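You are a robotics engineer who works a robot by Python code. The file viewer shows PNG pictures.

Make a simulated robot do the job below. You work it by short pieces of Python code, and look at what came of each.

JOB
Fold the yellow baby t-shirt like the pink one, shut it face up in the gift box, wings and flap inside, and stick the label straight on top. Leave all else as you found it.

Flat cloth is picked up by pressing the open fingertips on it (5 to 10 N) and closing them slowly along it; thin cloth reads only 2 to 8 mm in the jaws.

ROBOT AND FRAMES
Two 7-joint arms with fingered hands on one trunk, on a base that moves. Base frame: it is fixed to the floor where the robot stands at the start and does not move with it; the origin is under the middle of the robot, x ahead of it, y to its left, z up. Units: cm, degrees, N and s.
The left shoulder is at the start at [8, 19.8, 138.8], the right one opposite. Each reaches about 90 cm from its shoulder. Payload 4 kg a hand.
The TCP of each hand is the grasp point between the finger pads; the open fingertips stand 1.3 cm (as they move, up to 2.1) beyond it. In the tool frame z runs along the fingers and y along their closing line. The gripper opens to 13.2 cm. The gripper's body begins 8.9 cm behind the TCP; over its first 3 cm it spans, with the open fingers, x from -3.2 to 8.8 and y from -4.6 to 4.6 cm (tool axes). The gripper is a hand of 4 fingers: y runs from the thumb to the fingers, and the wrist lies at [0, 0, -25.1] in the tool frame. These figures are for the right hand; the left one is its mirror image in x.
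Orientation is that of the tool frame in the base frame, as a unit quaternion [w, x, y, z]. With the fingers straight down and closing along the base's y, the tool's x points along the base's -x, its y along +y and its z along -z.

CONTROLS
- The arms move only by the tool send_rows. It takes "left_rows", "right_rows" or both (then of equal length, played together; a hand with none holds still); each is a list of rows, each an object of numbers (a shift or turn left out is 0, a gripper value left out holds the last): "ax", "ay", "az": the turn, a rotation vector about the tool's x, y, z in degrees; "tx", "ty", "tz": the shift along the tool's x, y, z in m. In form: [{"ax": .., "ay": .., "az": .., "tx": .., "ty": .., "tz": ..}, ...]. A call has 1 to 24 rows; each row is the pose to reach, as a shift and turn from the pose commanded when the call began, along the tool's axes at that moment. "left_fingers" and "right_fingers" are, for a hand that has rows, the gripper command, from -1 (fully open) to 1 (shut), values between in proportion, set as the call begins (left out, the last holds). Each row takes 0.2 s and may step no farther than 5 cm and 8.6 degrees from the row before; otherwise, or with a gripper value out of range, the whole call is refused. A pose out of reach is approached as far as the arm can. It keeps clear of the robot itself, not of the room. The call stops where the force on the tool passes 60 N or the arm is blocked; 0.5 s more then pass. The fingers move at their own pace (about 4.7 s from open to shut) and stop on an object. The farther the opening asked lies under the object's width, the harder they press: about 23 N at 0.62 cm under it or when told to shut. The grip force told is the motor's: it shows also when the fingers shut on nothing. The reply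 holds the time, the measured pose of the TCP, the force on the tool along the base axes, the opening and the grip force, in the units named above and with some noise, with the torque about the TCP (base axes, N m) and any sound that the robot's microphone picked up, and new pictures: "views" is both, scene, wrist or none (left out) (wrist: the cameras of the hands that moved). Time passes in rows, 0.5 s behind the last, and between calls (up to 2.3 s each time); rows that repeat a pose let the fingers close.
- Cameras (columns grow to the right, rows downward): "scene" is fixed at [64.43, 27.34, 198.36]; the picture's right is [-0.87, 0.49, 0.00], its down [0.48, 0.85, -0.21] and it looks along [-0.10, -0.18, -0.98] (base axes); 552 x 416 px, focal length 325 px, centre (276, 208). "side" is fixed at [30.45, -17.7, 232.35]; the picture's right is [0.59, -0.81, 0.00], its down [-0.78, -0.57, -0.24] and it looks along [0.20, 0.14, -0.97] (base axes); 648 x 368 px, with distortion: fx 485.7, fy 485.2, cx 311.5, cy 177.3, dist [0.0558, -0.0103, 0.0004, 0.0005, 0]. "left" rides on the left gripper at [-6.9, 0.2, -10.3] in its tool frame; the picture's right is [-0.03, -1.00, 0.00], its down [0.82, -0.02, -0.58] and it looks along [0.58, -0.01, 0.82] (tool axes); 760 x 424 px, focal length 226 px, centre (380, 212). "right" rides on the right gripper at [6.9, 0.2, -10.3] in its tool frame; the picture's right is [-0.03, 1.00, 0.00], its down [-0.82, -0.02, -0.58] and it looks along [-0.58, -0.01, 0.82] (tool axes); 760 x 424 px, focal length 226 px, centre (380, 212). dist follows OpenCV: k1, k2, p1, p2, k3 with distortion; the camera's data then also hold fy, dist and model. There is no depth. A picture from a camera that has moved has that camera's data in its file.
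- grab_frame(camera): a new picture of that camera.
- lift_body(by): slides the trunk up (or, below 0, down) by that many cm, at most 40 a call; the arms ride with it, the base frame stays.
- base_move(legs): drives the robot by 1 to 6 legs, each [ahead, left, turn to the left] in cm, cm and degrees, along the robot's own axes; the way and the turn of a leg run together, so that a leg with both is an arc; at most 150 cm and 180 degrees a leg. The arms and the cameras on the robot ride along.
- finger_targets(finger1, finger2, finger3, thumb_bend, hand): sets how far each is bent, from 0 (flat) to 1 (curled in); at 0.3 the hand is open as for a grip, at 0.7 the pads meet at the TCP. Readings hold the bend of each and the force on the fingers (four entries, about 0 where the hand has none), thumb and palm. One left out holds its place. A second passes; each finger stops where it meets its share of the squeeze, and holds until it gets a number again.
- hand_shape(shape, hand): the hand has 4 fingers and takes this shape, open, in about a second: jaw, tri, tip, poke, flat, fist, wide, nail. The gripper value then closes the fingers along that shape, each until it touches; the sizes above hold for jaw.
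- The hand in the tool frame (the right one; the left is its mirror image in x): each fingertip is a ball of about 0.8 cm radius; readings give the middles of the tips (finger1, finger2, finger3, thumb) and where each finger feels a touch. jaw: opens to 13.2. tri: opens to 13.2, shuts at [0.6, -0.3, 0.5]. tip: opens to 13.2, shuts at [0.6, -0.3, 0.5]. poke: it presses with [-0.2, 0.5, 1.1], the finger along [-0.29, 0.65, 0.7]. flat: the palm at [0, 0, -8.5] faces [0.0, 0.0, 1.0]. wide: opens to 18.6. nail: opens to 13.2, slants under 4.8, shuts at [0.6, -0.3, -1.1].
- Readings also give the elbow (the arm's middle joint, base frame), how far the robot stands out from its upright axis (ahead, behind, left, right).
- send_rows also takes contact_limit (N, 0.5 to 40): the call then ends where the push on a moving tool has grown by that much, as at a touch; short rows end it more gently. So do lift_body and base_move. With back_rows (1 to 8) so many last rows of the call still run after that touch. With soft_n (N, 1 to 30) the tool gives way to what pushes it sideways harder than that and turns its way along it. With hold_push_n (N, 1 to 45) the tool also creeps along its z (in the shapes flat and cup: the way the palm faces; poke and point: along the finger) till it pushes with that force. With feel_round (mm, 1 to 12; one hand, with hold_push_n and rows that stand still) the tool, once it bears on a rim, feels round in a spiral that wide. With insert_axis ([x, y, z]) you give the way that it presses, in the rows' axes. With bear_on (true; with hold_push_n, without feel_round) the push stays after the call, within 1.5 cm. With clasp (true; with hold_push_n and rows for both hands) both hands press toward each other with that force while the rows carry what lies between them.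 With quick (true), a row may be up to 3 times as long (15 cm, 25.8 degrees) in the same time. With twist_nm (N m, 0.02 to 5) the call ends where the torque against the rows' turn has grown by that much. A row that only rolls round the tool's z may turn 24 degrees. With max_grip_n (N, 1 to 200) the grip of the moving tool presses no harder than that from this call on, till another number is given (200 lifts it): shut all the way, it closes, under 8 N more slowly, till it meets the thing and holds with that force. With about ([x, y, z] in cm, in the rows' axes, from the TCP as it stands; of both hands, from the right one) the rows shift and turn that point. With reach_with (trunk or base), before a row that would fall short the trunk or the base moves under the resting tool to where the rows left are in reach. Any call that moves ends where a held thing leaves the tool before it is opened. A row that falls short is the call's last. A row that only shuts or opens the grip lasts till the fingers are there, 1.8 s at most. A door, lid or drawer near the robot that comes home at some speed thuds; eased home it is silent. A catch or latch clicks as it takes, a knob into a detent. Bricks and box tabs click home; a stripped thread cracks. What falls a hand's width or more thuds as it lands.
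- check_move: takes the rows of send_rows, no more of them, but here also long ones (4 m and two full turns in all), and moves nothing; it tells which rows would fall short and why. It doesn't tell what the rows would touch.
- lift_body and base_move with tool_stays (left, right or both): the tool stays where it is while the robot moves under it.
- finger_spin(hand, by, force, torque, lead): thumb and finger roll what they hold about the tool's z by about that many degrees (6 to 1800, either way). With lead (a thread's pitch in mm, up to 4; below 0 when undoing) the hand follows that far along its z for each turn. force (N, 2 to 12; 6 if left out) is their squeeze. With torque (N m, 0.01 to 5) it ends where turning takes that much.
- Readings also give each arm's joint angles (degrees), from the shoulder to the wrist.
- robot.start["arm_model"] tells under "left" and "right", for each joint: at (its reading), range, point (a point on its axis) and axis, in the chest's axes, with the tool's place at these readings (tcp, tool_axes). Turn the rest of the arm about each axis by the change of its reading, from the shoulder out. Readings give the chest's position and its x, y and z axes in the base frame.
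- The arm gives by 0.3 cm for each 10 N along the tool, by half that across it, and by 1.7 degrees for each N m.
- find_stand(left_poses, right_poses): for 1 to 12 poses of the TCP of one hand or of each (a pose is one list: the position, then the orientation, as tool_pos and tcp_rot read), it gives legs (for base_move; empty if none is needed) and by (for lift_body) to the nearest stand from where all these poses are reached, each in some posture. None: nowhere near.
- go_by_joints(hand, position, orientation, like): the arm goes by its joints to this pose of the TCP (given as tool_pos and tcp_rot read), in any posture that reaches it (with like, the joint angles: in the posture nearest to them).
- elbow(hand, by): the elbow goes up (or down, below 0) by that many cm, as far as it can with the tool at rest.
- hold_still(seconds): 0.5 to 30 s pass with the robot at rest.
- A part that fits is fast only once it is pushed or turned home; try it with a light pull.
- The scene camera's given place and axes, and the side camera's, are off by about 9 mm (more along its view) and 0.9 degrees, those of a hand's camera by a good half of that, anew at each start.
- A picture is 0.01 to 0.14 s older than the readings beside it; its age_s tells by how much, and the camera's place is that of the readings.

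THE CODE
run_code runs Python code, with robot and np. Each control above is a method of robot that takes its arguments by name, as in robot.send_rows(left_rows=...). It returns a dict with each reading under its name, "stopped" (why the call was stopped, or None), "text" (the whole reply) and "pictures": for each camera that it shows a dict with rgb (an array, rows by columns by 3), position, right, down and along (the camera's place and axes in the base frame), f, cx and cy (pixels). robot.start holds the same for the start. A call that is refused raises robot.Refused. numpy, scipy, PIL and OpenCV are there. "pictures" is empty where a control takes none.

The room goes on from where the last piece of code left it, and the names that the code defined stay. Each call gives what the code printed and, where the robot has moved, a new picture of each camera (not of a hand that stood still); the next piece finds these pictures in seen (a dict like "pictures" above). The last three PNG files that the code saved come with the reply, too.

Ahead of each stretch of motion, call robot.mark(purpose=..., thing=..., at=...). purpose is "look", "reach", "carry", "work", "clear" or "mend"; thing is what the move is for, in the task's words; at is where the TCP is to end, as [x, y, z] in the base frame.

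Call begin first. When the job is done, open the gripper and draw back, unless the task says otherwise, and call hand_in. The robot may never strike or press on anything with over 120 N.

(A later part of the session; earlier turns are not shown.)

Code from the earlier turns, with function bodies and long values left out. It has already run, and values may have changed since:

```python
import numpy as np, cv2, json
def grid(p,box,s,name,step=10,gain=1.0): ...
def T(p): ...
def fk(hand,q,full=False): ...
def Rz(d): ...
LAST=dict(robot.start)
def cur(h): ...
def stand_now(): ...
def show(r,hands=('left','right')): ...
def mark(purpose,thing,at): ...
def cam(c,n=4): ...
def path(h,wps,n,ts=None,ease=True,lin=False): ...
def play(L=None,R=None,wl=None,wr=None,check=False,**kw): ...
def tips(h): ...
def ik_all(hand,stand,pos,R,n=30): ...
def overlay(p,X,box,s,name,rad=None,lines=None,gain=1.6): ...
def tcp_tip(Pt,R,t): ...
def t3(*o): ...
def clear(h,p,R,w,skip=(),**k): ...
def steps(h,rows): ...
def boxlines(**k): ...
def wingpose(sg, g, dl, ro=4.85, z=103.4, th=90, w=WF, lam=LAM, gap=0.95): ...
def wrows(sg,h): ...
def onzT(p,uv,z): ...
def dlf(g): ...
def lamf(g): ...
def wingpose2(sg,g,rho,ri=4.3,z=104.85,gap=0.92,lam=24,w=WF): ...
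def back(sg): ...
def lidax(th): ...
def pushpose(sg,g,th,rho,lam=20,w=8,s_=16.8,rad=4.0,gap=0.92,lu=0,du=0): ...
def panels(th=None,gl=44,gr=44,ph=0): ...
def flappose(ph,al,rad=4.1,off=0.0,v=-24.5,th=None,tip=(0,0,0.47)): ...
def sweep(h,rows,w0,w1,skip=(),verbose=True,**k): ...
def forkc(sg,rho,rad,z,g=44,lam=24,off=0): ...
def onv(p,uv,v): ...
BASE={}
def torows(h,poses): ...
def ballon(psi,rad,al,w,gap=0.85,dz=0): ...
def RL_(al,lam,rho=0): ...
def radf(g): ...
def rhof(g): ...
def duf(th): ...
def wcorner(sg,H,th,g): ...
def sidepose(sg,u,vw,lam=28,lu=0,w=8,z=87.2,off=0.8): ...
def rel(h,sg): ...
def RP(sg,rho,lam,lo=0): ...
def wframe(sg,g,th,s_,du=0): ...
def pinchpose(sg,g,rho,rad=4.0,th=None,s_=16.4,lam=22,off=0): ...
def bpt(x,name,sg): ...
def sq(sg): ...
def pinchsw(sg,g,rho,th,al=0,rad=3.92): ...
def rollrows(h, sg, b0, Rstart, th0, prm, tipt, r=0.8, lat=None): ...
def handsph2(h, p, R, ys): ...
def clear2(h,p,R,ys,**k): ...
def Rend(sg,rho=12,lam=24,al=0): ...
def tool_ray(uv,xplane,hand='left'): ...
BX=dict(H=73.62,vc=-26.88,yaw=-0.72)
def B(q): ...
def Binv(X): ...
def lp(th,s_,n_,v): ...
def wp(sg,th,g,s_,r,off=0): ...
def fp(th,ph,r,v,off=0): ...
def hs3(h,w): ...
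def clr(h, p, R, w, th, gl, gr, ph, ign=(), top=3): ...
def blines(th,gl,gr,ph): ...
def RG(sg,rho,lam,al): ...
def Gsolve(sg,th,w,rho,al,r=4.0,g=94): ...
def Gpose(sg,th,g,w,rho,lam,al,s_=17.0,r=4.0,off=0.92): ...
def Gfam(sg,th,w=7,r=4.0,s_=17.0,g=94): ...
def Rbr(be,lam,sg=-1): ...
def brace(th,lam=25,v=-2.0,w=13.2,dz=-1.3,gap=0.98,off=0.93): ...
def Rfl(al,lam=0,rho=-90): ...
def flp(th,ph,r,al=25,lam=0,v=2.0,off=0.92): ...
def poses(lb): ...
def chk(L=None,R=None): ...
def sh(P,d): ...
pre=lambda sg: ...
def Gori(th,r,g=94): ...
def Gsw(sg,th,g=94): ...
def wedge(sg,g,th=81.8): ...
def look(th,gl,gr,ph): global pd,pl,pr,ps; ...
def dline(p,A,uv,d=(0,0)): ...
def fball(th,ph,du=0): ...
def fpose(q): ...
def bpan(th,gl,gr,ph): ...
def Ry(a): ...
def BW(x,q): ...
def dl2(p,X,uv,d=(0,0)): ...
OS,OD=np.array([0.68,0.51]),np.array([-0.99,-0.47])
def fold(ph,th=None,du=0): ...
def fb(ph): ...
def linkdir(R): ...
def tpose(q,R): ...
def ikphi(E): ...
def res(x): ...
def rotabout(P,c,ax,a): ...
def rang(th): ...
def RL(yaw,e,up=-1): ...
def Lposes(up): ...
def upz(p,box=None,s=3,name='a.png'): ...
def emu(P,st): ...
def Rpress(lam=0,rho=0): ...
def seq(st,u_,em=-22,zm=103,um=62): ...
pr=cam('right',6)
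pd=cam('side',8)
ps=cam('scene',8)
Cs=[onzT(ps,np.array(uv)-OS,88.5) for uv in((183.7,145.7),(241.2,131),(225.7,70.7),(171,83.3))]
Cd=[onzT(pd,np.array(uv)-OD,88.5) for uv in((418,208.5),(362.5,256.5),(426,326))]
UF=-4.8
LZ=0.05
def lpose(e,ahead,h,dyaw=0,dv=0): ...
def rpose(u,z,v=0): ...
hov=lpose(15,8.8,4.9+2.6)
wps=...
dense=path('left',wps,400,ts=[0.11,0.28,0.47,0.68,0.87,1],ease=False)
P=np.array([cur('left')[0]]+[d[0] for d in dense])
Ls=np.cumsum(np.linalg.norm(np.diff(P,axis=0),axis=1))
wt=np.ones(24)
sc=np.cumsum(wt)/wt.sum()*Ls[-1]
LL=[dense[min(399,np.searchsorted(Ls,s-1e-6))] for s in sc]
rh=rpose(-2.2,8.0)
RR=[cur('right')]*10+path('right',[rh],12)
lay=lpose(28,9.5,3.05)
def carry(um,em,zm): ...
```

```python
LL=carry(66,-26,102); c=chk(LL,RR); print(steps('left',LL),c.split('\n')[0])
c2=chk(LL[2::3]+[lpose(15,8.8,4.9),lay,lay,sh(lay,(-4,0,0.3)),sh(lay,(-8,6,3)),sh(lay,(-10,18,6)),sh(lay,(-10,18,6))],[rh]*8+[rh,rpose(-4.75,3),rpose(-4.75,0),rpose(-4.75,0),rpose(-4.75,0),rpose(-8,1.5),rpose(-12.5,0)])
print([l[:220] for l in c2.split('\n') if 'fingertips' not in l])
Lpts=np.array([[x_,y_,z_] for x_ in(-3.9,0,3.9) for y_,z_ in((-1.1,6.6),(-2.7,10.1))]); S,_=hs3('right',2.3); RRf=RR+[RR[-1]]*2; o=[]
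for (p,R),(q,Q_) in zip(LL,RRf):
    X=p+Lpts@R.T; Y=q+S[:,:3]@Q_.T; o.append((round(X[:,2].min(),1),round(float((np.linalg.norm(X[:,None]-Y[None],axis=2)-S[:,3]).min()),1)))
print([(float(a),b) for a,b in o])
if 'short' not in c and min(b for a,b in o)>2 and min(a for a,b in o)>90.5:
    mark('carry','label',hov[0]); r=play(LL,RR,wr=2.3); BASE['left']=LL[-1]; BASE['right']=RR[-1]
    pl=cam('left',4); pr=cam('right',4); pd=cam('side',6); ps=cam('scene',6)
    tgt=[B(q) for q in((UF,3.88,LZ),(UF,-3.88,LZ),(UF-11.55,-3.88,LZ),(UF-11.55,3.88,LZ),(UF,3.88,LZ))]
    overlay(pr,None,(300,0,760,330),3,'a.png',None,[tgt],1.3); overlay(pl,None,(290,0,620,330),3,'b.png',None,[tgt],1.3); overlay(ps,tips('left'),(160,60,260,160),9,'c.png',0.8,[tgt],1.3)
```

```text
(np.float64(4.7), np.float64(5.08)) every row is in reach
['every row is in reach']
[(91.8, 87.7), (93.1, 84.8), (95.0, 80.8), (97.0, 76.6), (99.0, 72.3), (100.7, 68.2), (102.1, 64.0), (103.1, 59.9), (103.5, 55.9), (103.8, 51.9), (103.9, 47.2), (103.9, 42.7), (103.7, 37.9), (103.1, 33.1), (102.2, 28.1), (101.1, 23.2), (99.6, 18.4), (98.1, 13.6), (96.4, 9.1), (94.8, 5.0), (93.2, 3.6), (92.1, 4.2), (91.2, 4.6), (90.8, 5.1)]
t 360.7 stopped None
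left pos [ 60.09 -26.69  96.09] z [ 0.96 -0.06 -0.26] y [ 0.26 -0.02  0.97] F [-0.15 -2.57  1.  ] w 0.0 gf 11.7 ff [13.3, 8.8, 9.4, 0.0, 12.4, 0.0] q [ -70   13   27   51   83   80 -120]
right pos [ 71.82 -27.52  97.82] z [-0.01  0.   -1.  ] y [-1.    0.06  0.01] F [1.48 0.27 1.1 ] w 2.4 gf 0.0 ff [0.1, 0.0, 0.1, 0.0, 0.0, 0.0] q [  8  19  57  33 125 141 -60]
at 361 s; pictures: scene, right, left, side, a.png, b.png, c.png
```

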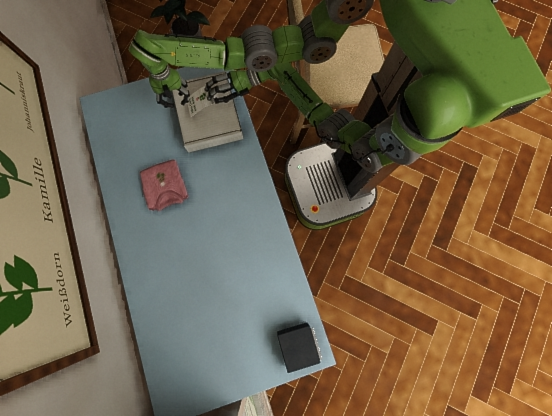

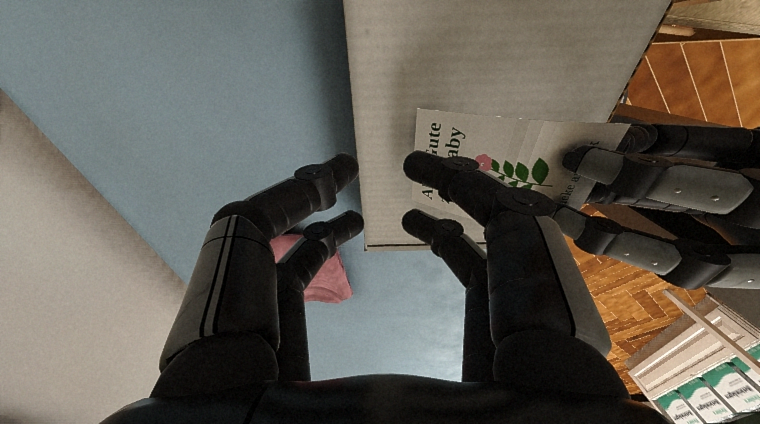

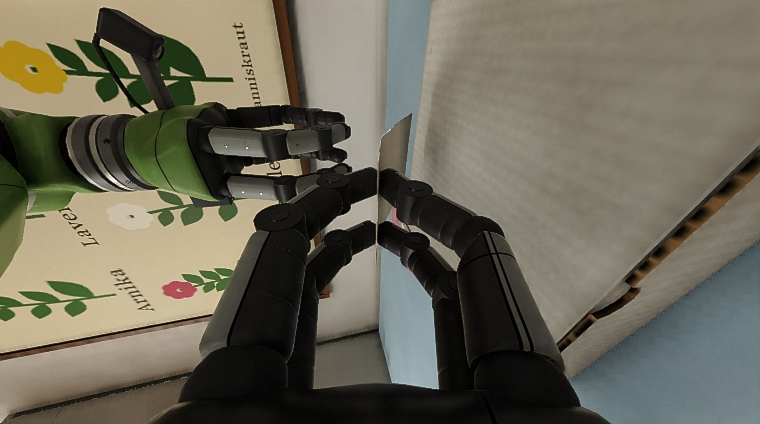

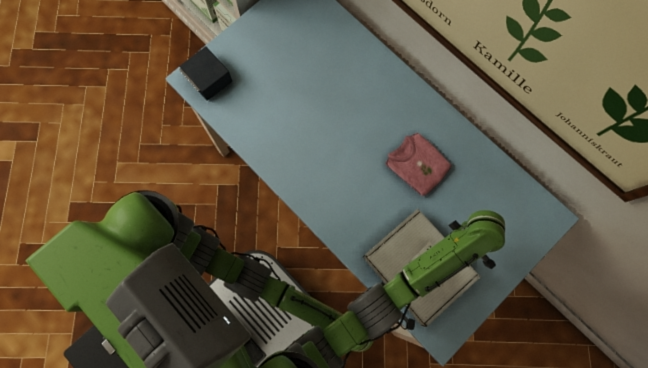

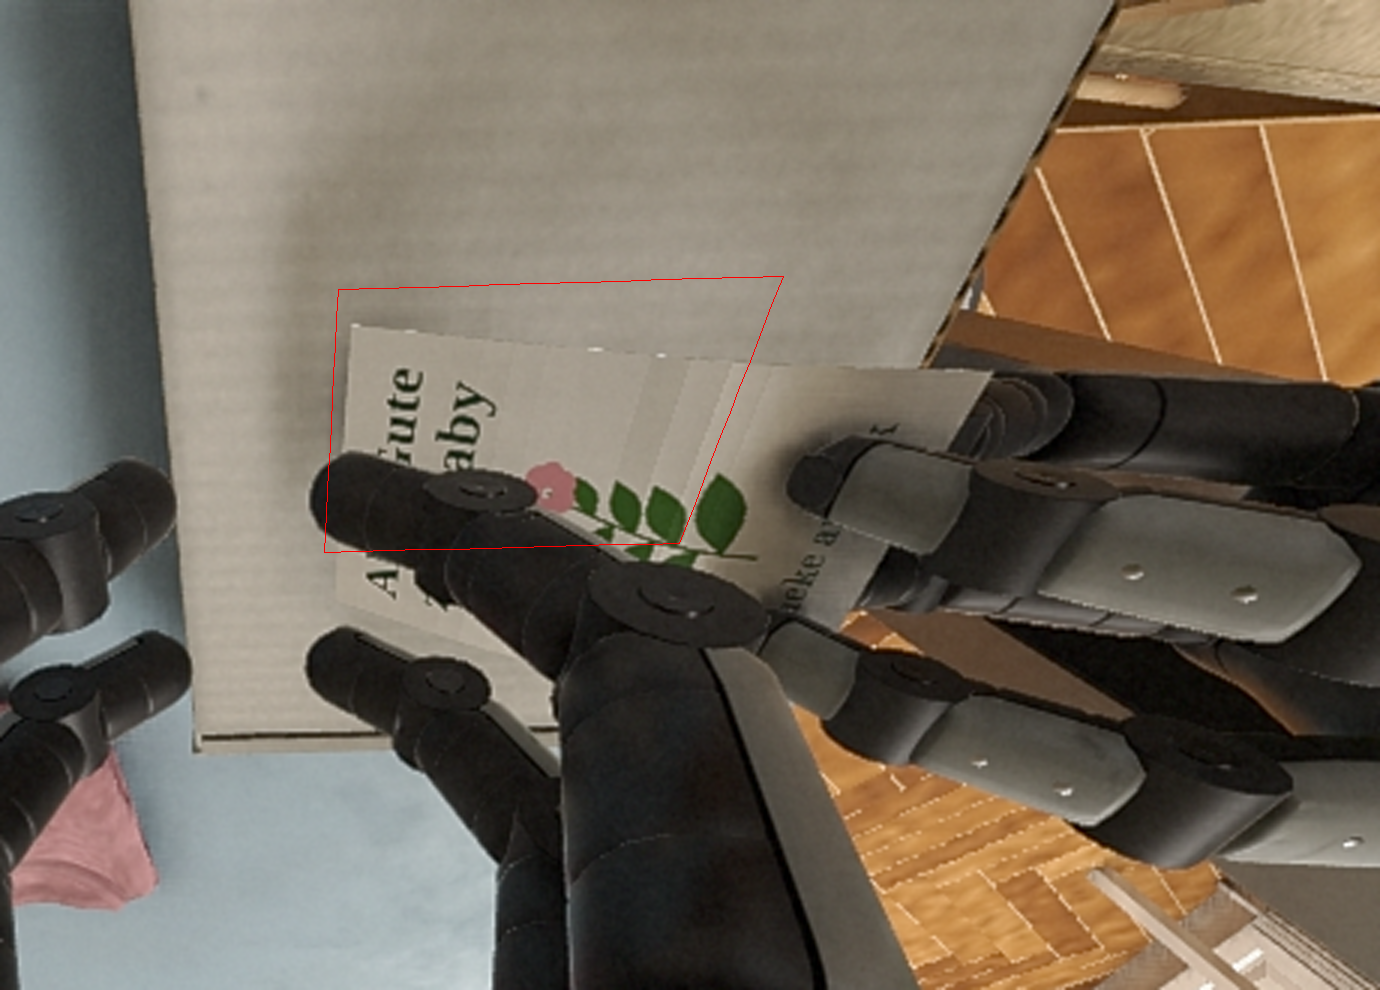

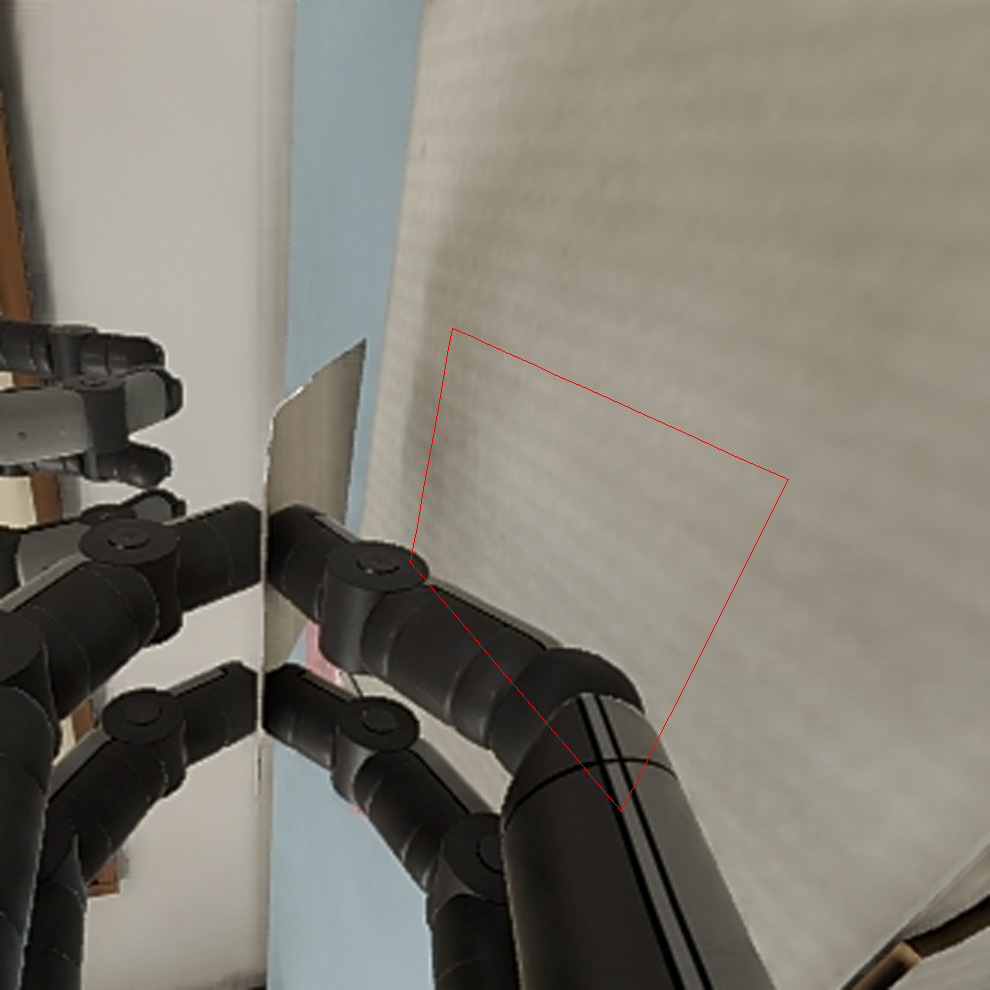

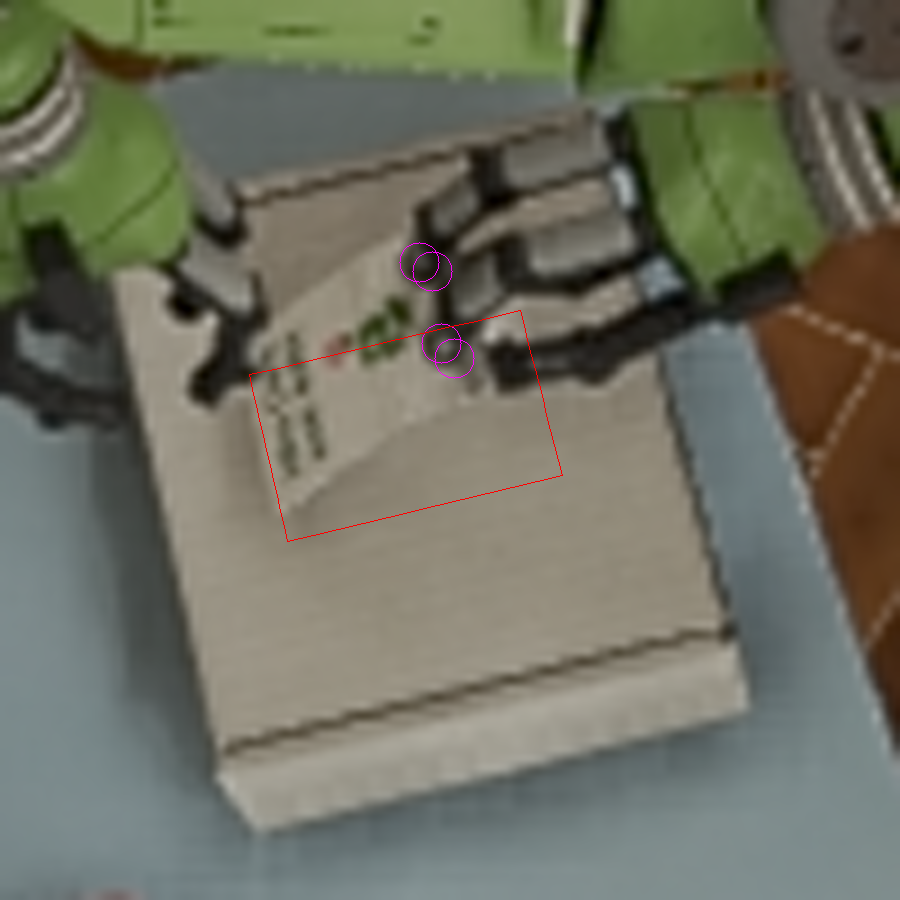

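```python
grid(pr,(400,95,450,215),8,'a.png',10,1.1)
X,e_=t3((pr,np.array([417.3,107.8])+0.5),(pl,np.array([411.5,112.7])+0.5)); print('far right',Binv(X),e_)
zf=X[2]
P=[Binv(onzT(pr,uv,zf)) for uv in((417.3,107.8),(414.5,148),(411.5,200.5))]; print(P,np.degrees(np.arctan2(-(P[2]-P[0])[0],(P[2]-P[0])[1])))
for nm,uvs in(('rear',[(343,0),(364.3,250)]),('left',[(370,250),(430,250.5)]),('front',[(671,5),(609,121)])):
    P=[Binv(onzT(pr,uv,88.5)) for uv in uvs]; d=P[1]-P[0]; print(nm,P,np.degrees(np.arctan2(d[1],d[0])))
p,R=cur('left'); o=T(pr['position']); d=onzT(pr,(631,123.5),50)-o; n_=R[:,1]; t=((p+0.2*n_-o)@n_)/(d@n_); print('near right',Binv(o+t*d),R.T@(o+t*d-p),'far right in tool',R.T@(X-p))
print(Binv(p))
```

```text
far right [-4.84 -3.57  2.72] [np.float64(0.6), np.float64(0.5)]
[array([-4.85, -3.53,  2.72]), array([-4.83, -0.66,  2.72]), array([-4.86,  4.14,  2.72])] 0.12375522460866843
rear [array([-0.03, -9.57,  0.  ]), array([ 0.08, 12.9 ,  0.  ])] 89.71034159450032
left [array([-0.61, 12.92,  0.  ]), array([-7.95, 13.23,  0.  ])] 177.56847777371516
front [array([-21.4 ,  -8.76,   0.  ]), array([-21.41,  -1.53,   0.  ])] 90.09301166031769
near right [-14.81  -3.52   8.01] [-3.52  0.2  -0.9 ] far right in tool [-3.59 -2.36 10.08]
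[-13.99  -0.     7.59]
at 361 s; pictures: a.png
```

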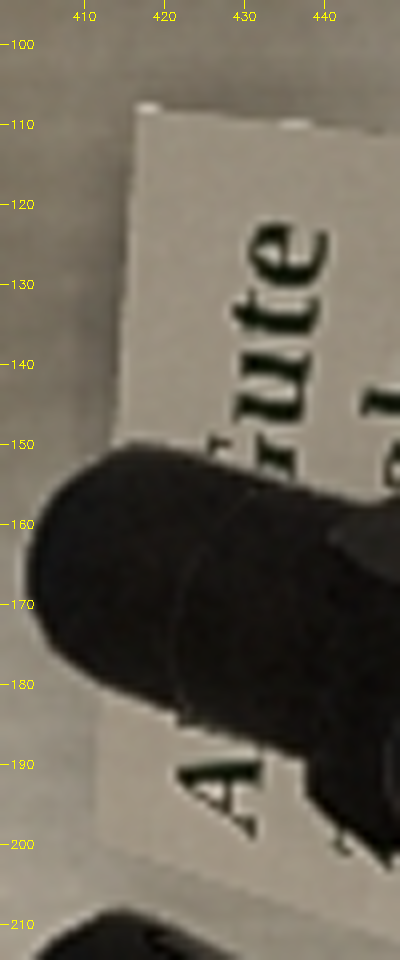

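```python
def lay_(e,ang,ch): 
    a=np.radians(ang); E_=np.radians(e); return lpose(e,ch*np.cos(a)+2.47*np.cos(E_),ch*np.sin(a)+2.47*np.sin(E_),0,-0.2)
LL=[lpose(15,8.8,4.9+z,0,dv) for z,dv in((2.1,-0.06),(1.3,-0.15),(0.55,-0.2),(0.05,-0.2))]+[lay_(*a) for a in((17,31,7.68),(20,27.5,7.68),(23.5,23.5,7.66),(27,19.5,7.61),(30,16,7.55),(31.5,14,7.5),(32,13.3,7.48))]
RR=path('right',[rpose(-4.6,2.0,0.1)],11); print(steps('left',LL),[clr('left',p,R,0.0,0,89,89,90,top=1)[0][0] for p,R in LL])
c=chk(LL,RR); print(c.split('\n')[0])
def look2():
    global pl,pr,pd,ps
    pl=cam('left',4); pr=cam('right',4); pd=cam('side',4); ps=cam('scene',6)
    overlay(pr,None,(260,0,760,330),3,'a.png',None,[tgt],1.3); overlay(pl,None,(290,0,620,330),3,'b.png',None,[tgt],1.3); overlay(ps,None,(160,60,260,160),9,'c.png',0.8,[tgt],1.3)
if 'short' not in c:
    mark('carry','label',LL[-1][0]); r=play(LL,RR,contact_limit=8)
    if r['stopped'] is None: BASE['left']=LL[-1]; BASE['right']=RR[-1]
    else: BASE.clear()
    look2()
```

```text
(np.float64(0.81), np.float64(3.5)) [3.13, 2.33, 1.58, 1.08, 1.01, 1.03, 1.04, 0.89, 0.7, 0.57, 0.52]
every row is in reach
t 364.5 stopped None
left pos [ 59.49 -26.83  91.68] z [ 0.85 -0.05 -0.53] y [ 0.53 -0.04  0.85] F [ 0.87 -2.59  0.9 ] w 0.0 gf 12.0 ff [13.2, 8.6, 9.1, 0.1, 12.8, 0.0] q [ -68   15   27   51  102   84 -131]
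right pos [ 69.4  -27.21  91.84] z [-0.01  0.   -1.  ] y [-1.    0.06  0.01] F [ 1.31 -1.08  1.5 ] w 2.4 gf 0.0 ff [0.0, 0.1, 0.0, 0.0, 0.0, 0.0] q [  8   8  64  28 136 126 -49]
at 365 s; pictures: scene, right, left, side, a.png, b.png, c.png
```

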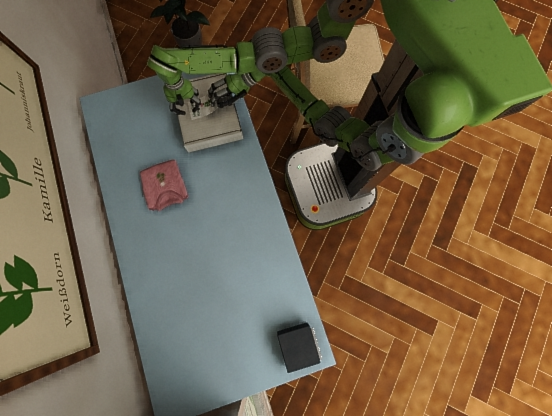

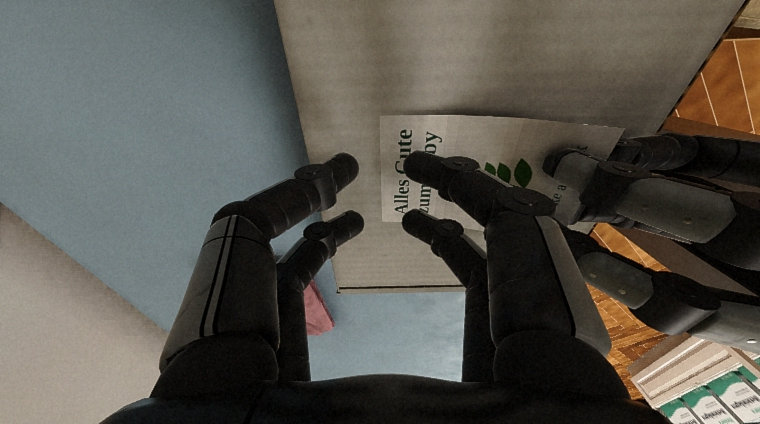

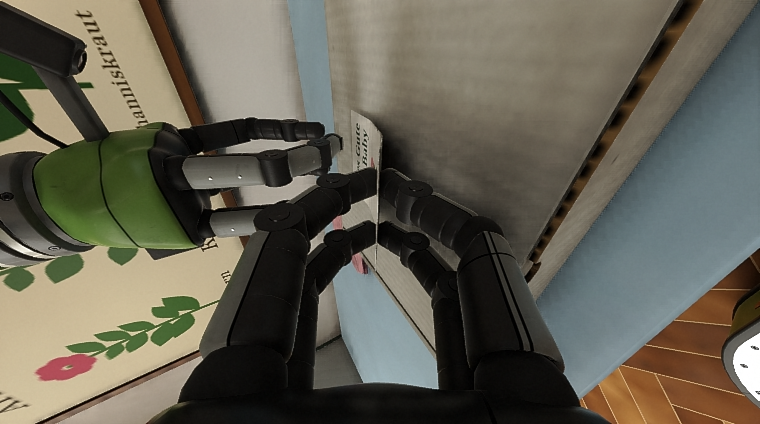

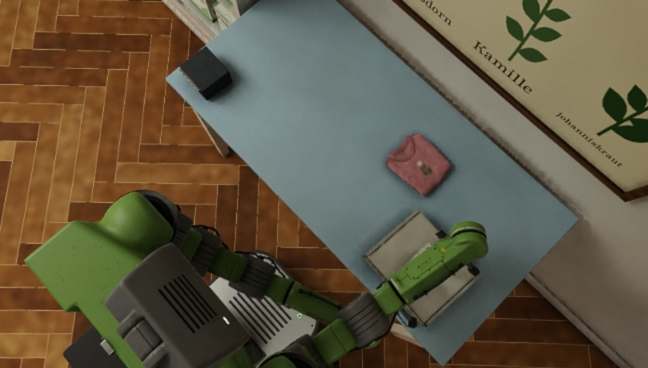

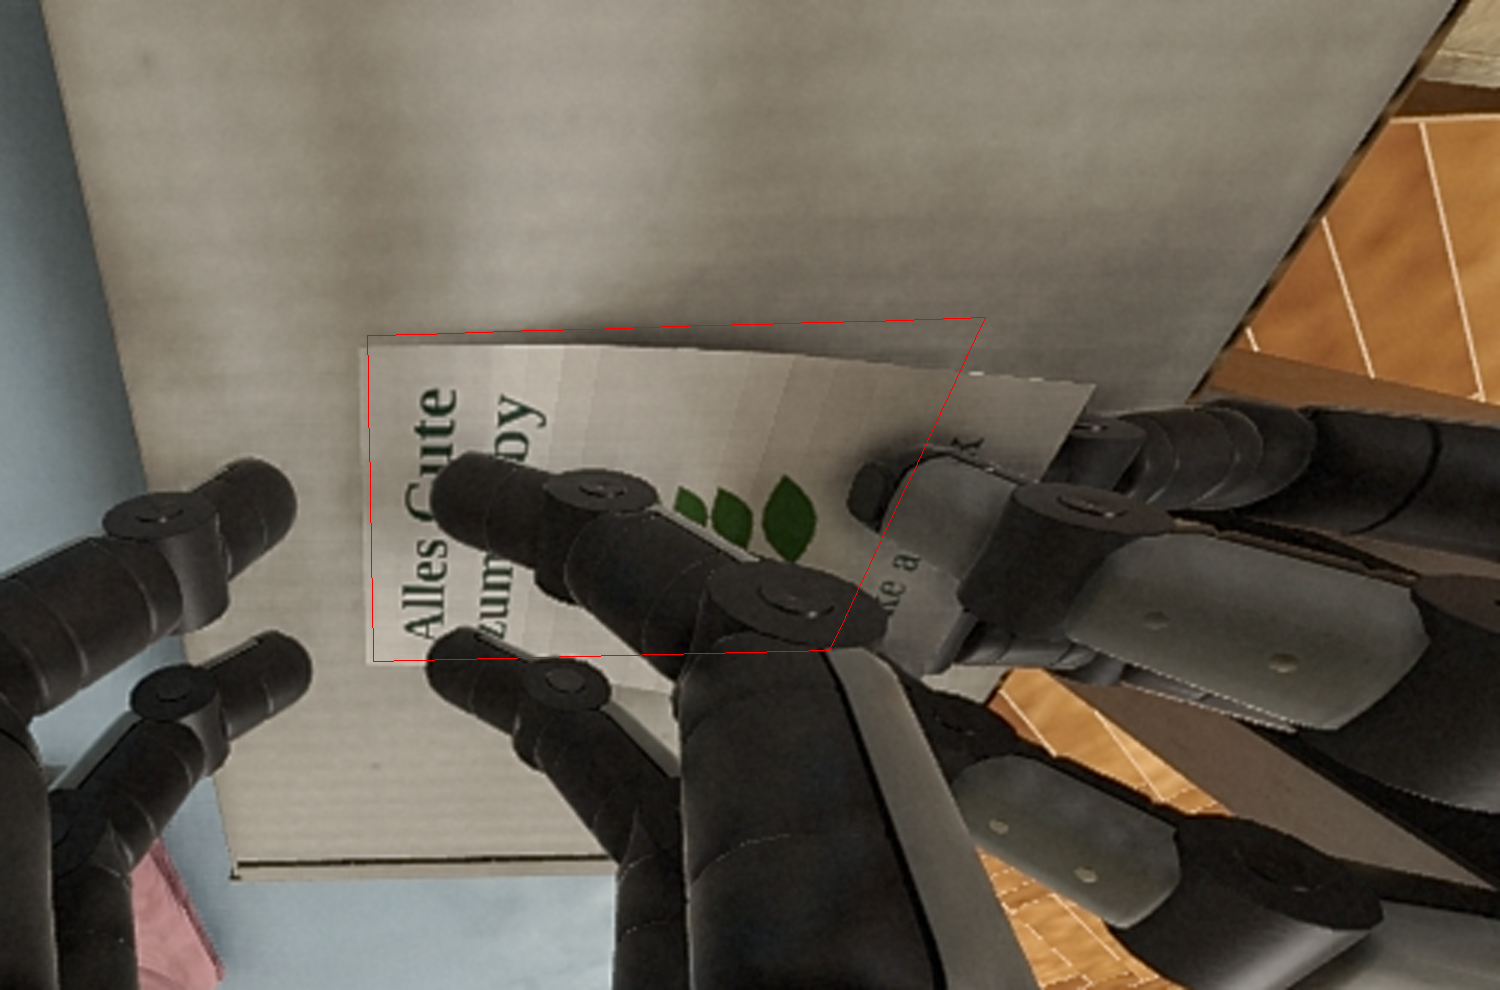

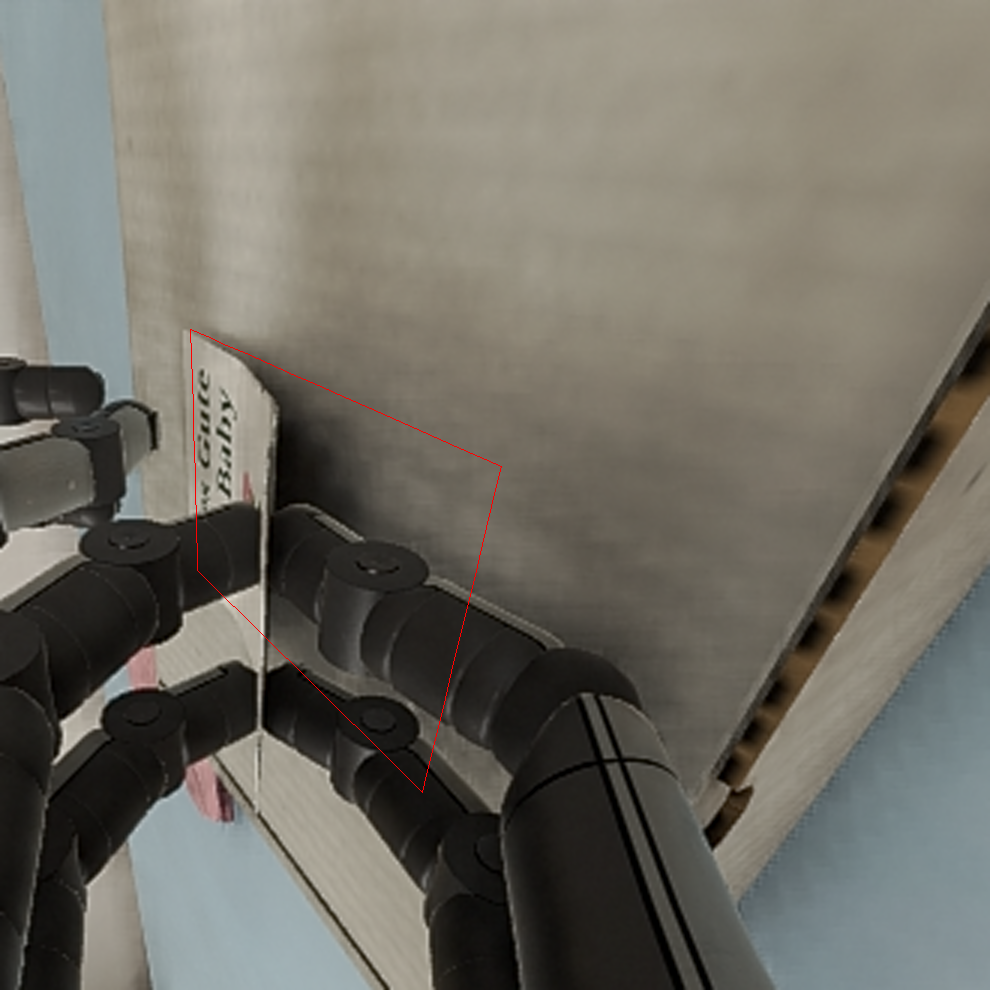

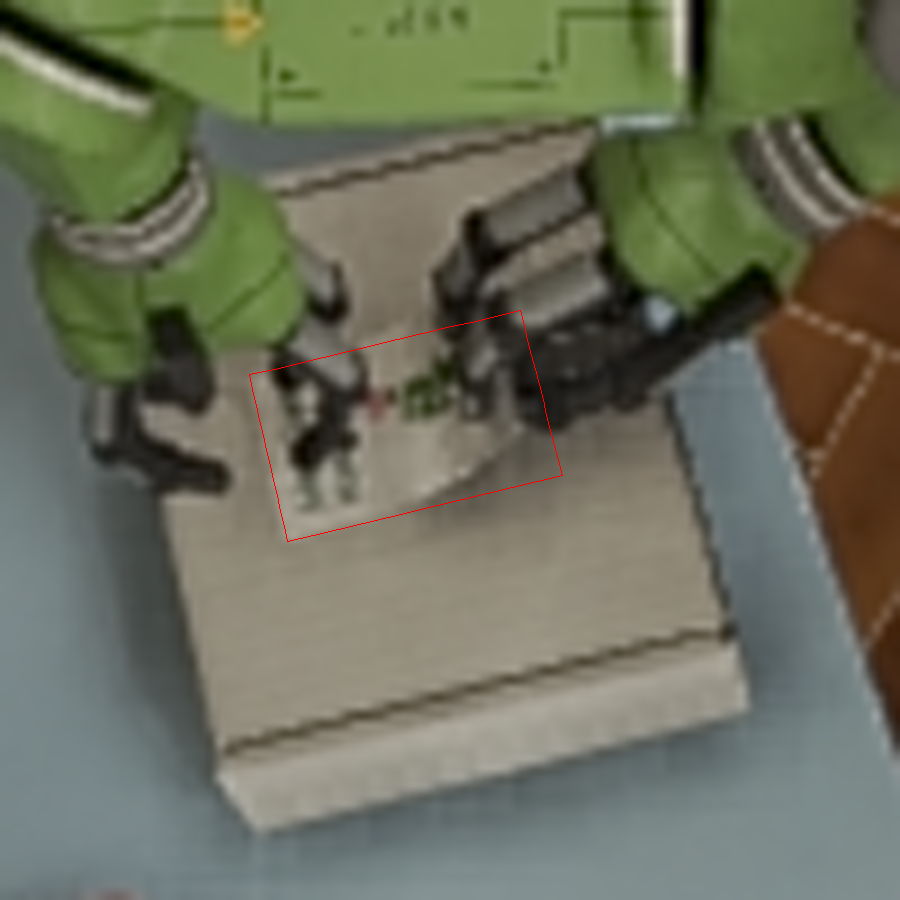

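```python
mark('work','label',rpose(-4.6,0,0.1)[0])
r=play(None,[BASE['right']]*13,hold_push_n=12,bear_on=True); show(r,['left']); BASE.pop('right'); print(Binv(tips('right')),LAST.get('right_mean force'))
look2()
```

```text
t 365.3 stopped stopped in row 2 (left hand): the arm was blocked (arm near the other arm); the commanded pose is now the measured one
right pos [ 69.36 -27.27  91.74] z [-0.01  0.   -1.  ] y [-1.    0.06  0.01] F [ 1.8 -1.   0. ] w 2.4 gf 0.1 ff [0.0, 0.0, 0.0, 0.1, 0.0, 0.1] q [  8   8  64  29 136 126 -49]
t 365.3 stopped stopped in row 2 (left hand): the arm was blocked (arm near the other arm); the commanded pose is now the measured one
left pos [ 59.5  -26.82  91.7 ] z [ 0.85 -0.05 -0.53] y [ 0.53 -0.03  0.85] F [ 0.77 -2.6   0.8 ] w 0.0 gf 11.8 ff [13.2, 8.7, 9.1, 0.0, 12.6, 0.0] q [ -68   15   27   52  102   84 -131]
[[-6.57 -1.78  2.78]
 [-6.6   1.8   2.82]
 [-2.81  1.81  2.79]
 [-2.66 -1.8   2.78]] [1.45, -1.42, 0.84]
at 365 s; pictures: scene, side, a.png, b.png, c.png
```

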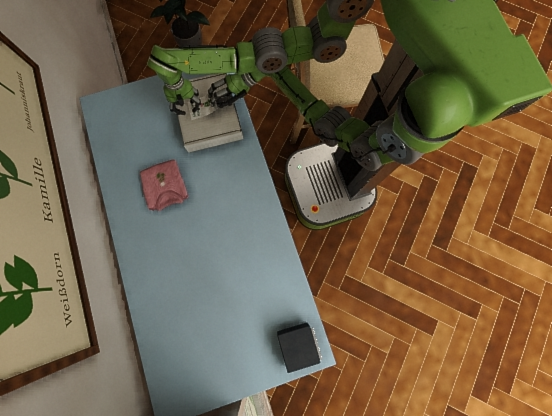

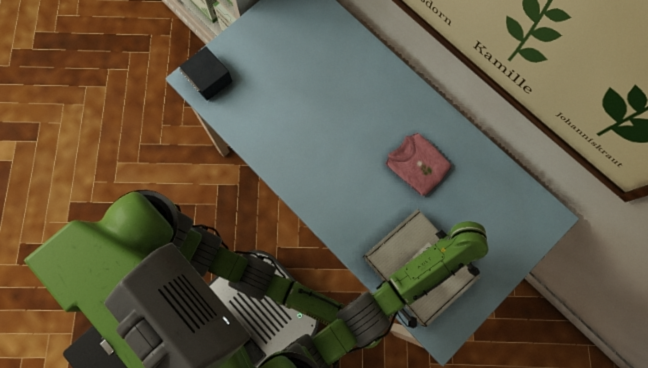

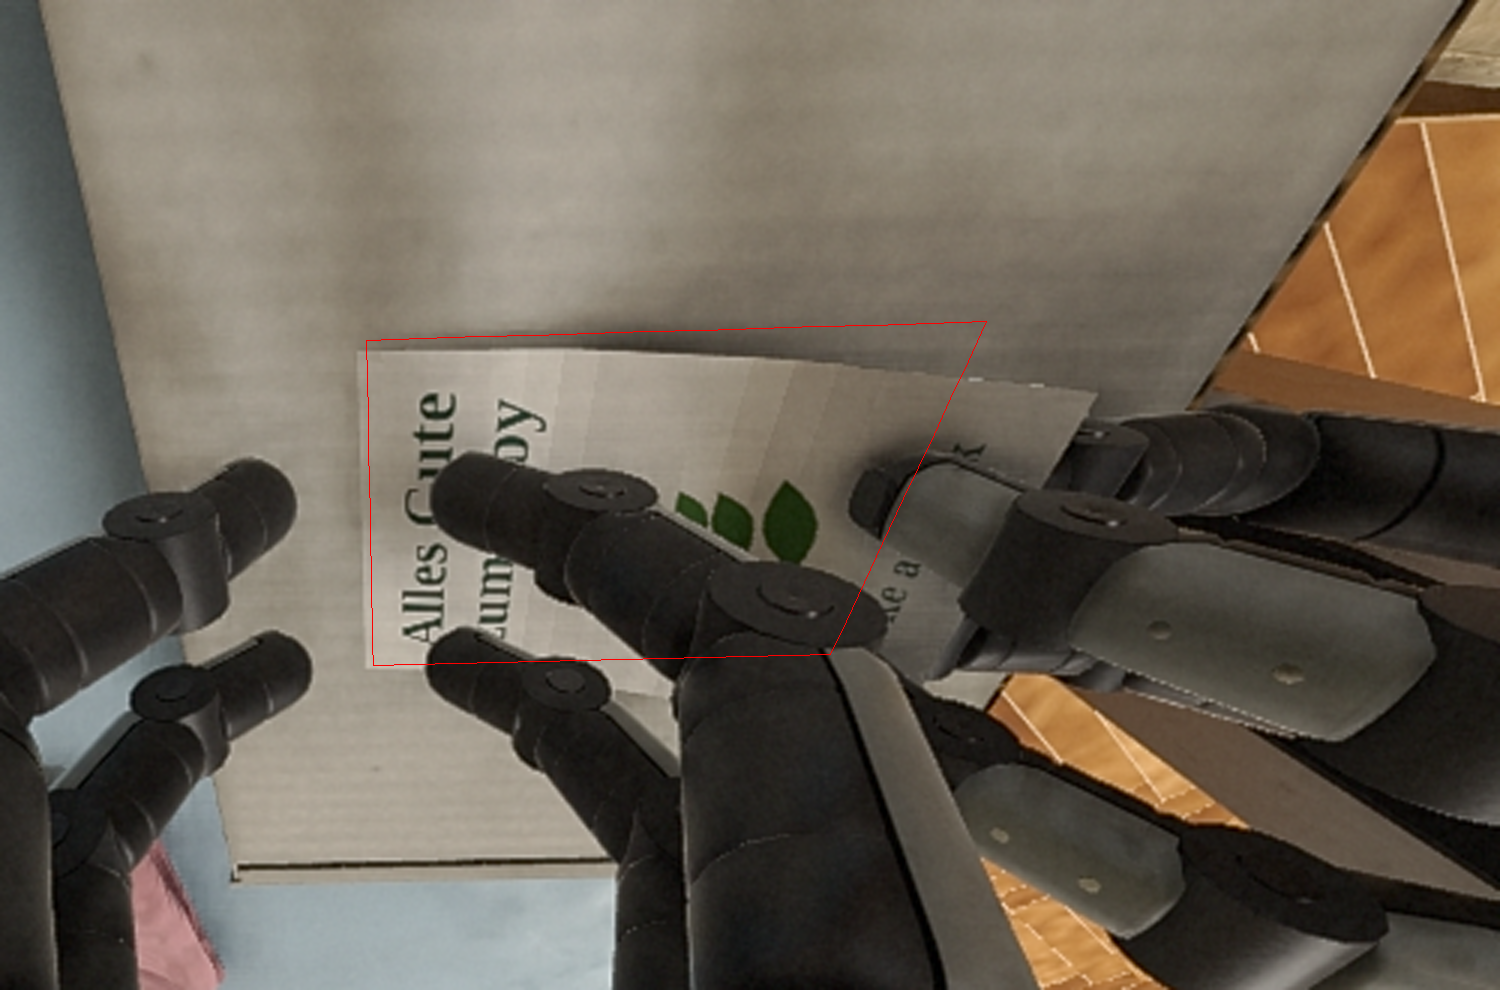

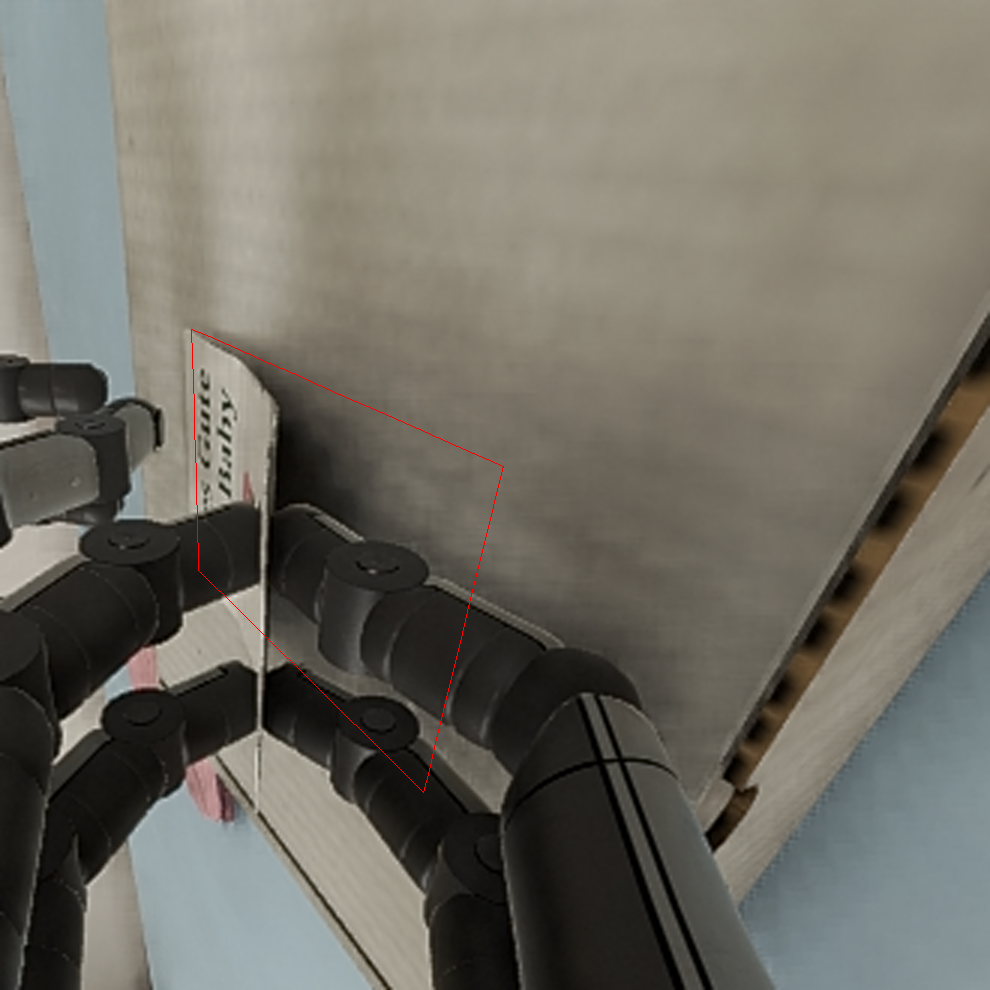

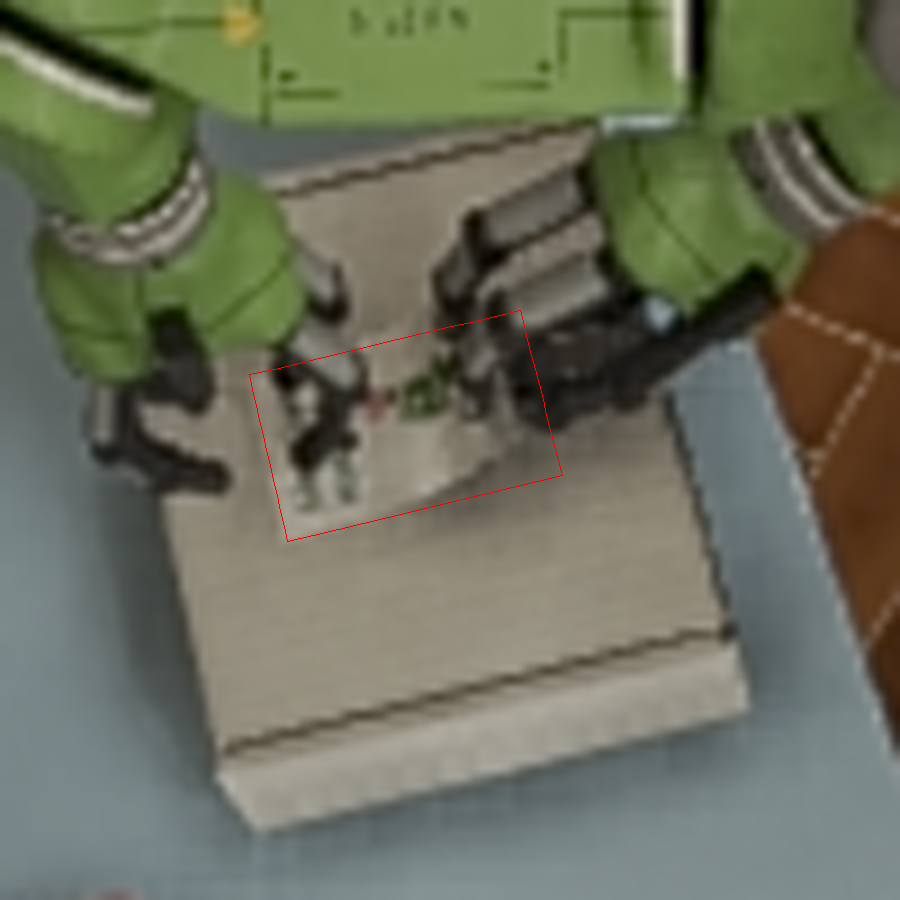

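```python
BASE.clear(); print(T(LAST['right_elbow']),T(LAST['left_elbow']),np.round(stand_now(),1))
for mg,q in sorted([s for s in ik_all('right',stand_now(),*rpose(-4.6,0,0.1),n=24) if s[1][5]>0 and s[0]>0],key=lambda s:s[1][2]):
    st=stand_now(); P=fk('right',q,True)[2]@Rz(st[2]).T+np.array([st[0],st[1],st[3]]); print(round(mg),q.round(0),P[2].round(0),P[3].round(0))
```

```text
[ 38.91 -22.57 114.9 ] [ 26.48   3.04 107.  ] [ 11.9  -0.1  -0.1 133.3]
5 [  8.  42. -21.  91. 120. 148. -65.] [ 31. -22. 121.] [ 40. -23. 106.]
11 [  8.  39. -15.  89. 119. 149. -65.] [ 30. -21. 120.] [ 40. -23. 106.]
15 [  8.  37. -10.  86. 119. 149. -65.] [ 30. -21. 120.] [ 40. -23. 106.]
16 [  8.  34.  -5.  84. 120. 148. -65.] [ 29. -21. 119.] [ 40. -23. 106.]
16 [  8.  31.   0.  81. 120. 148. -65.] [ 28. -21. 119.] [ 40. -23. 107.]
17 [  8.  29.   6.  78. 121. 147. -64.] [ 28. -21. 119.] [ 40. -23. 107.]
18 [  8.  26.  11.  74. 122. 146. -63.] [ 27. -21. 118.] [ 40. -23. 107.]
20 [  8.  24.  16.  71. 123. 144. -62.] [ 27. -21. 118.] [ 40. -23. 107.]
22 [  8.  22.  21.  67. 124. 142. -60.] [ 26. -21. 118.] [ 40. -23. 108.]
24 [  8.  20.  27.  63. 126. 140. -59.] [ 25. -21. 117.] [ 40. -23. 108.]
26 [  8.  17.  32.  59. 127. 138. -57.] [ 25. -21. 117.] [ 40. -23. 109.]
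28 [  8.  15.  37.  54. 129. 136. -56.] [ 24. -21. 117.] [ 40. -23. 110.]
31 [  8.  13.  42.  49. 131. 133. -54.] [ 24. -20. 117.] [ 39. -23. 111.]
31 [  8.  12.  48.  44. 133. 130. -52.] [ 23. -20. 117.] [ 39. -23. 111.]
29 [  8.  10.  53.  38. 135. 127. -50.] [ 23. -20. 117.] [ 39. -23. 112.]
27 [  8.   9.  58.  32. 137. 123. -48.] [ 22. -20. 117.] [ 39. -23. 114.]
23 [  8.   8.  63.  25. 139. 120. -46.] [ 22. -20. 117.] [ 39. -23. 115.]
15 [  8.   8.  69.  17. 142. 116. -43.] [ 22. -20. 117.] [ 39. -23. 116.]
6 [  8.   9.  74.   8. 144. 111. -41.] [ 22. -20. 117.] [ 39. -23. 118.]
at 365 s; pictures: none, as the robot has not moved
```

```python
RR=path('right',[rpose(-4.6,-0.55,0.1)],8)
print(chk(None,RR).split('\n')[0])
lay2=cur('left')
print(chk([lay2]*8+[sh(lay2,(-2,0,-0.1)),sh(lay2,(-4,1,0.2)),sh(lay2,(-7,6,2)),sh(lay2,(-8,18,5))],RR).split('\n')[0])
```

```text
every row is in reach
every row is in reach
at 365 s; pictures: scene, side
```

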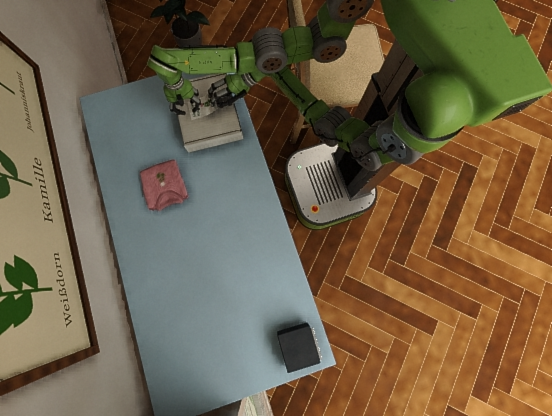

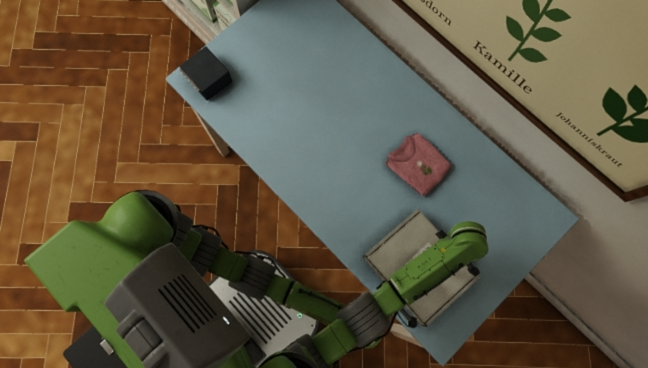

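```python
def rpin(u,z,v=0.1,al=3):
    R=Rz(BX['yaw'])@RG(-1,0,0,al); return tcp_tip(B((u,v,LZ+0.8+z)),R,(0,1.95,0.5)),R
RR=path('right',[rpin(-6.55,0.25)],5)+[rpin(-6.55,z) for z in(0.05,-0.12,-0.26,-0.34,-0.34,-0.34)]
c=chk(None,RR); print(c.split('\n')[0])
if 'short' not in c:
    mark('work','label',RR[-1][0]); r=play(None,RR,contact_limit=20); show(r,['left']); print(Binv(tips('right')),LAST.get('right_mean force'))
    if r['stopped'] is None: BASE['right']=RR[-1]
    look2()
```

```text
every row is in reach
t 366.0 stopped stopped in row 2 (left hand): the arm was blocked (arm near the other arm); the commanded pose is now the measured one
right pos [ 69.41 -27.26  91.77] z [-0.01  0.   -1.  ] y [-1.    0.06  0.01] F [ 1.54 -0.64  0.4 ] w 2.4 gf 0.2 ff [0.0, 0.1, 0.0, 0.0, 0.0, 0.0] q [  8   9  64  29 136 126 -49]
t 366.0 stopped stopped in row 2 (left hand): the arm was blocked (arm near the other arm); the commanded pose is now the measured one
left pos [ 59.5  -26.82  91.7 ] z [ 0.85 -0.05 -0.53] y [ 0.53 -0.03  0.85] F [ 0.89 -2.68  0.8 ] w 0.0 gf 12.2 ff [13.2, 8.1, 8.8, 0.0, 12.7, 0.0] q [ -68   15   27   52  102   84 -131]
[[-6.52 -1.76  2.81]
 [-6.55  1.82  2.85]
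 [-2.76  1.83  2.82]
 [-2.61 -1.78  2.81]] [1.45, -1.42, 0.84]
at 366 s; pictures: scene, side, a.png, b.png, c.png
```

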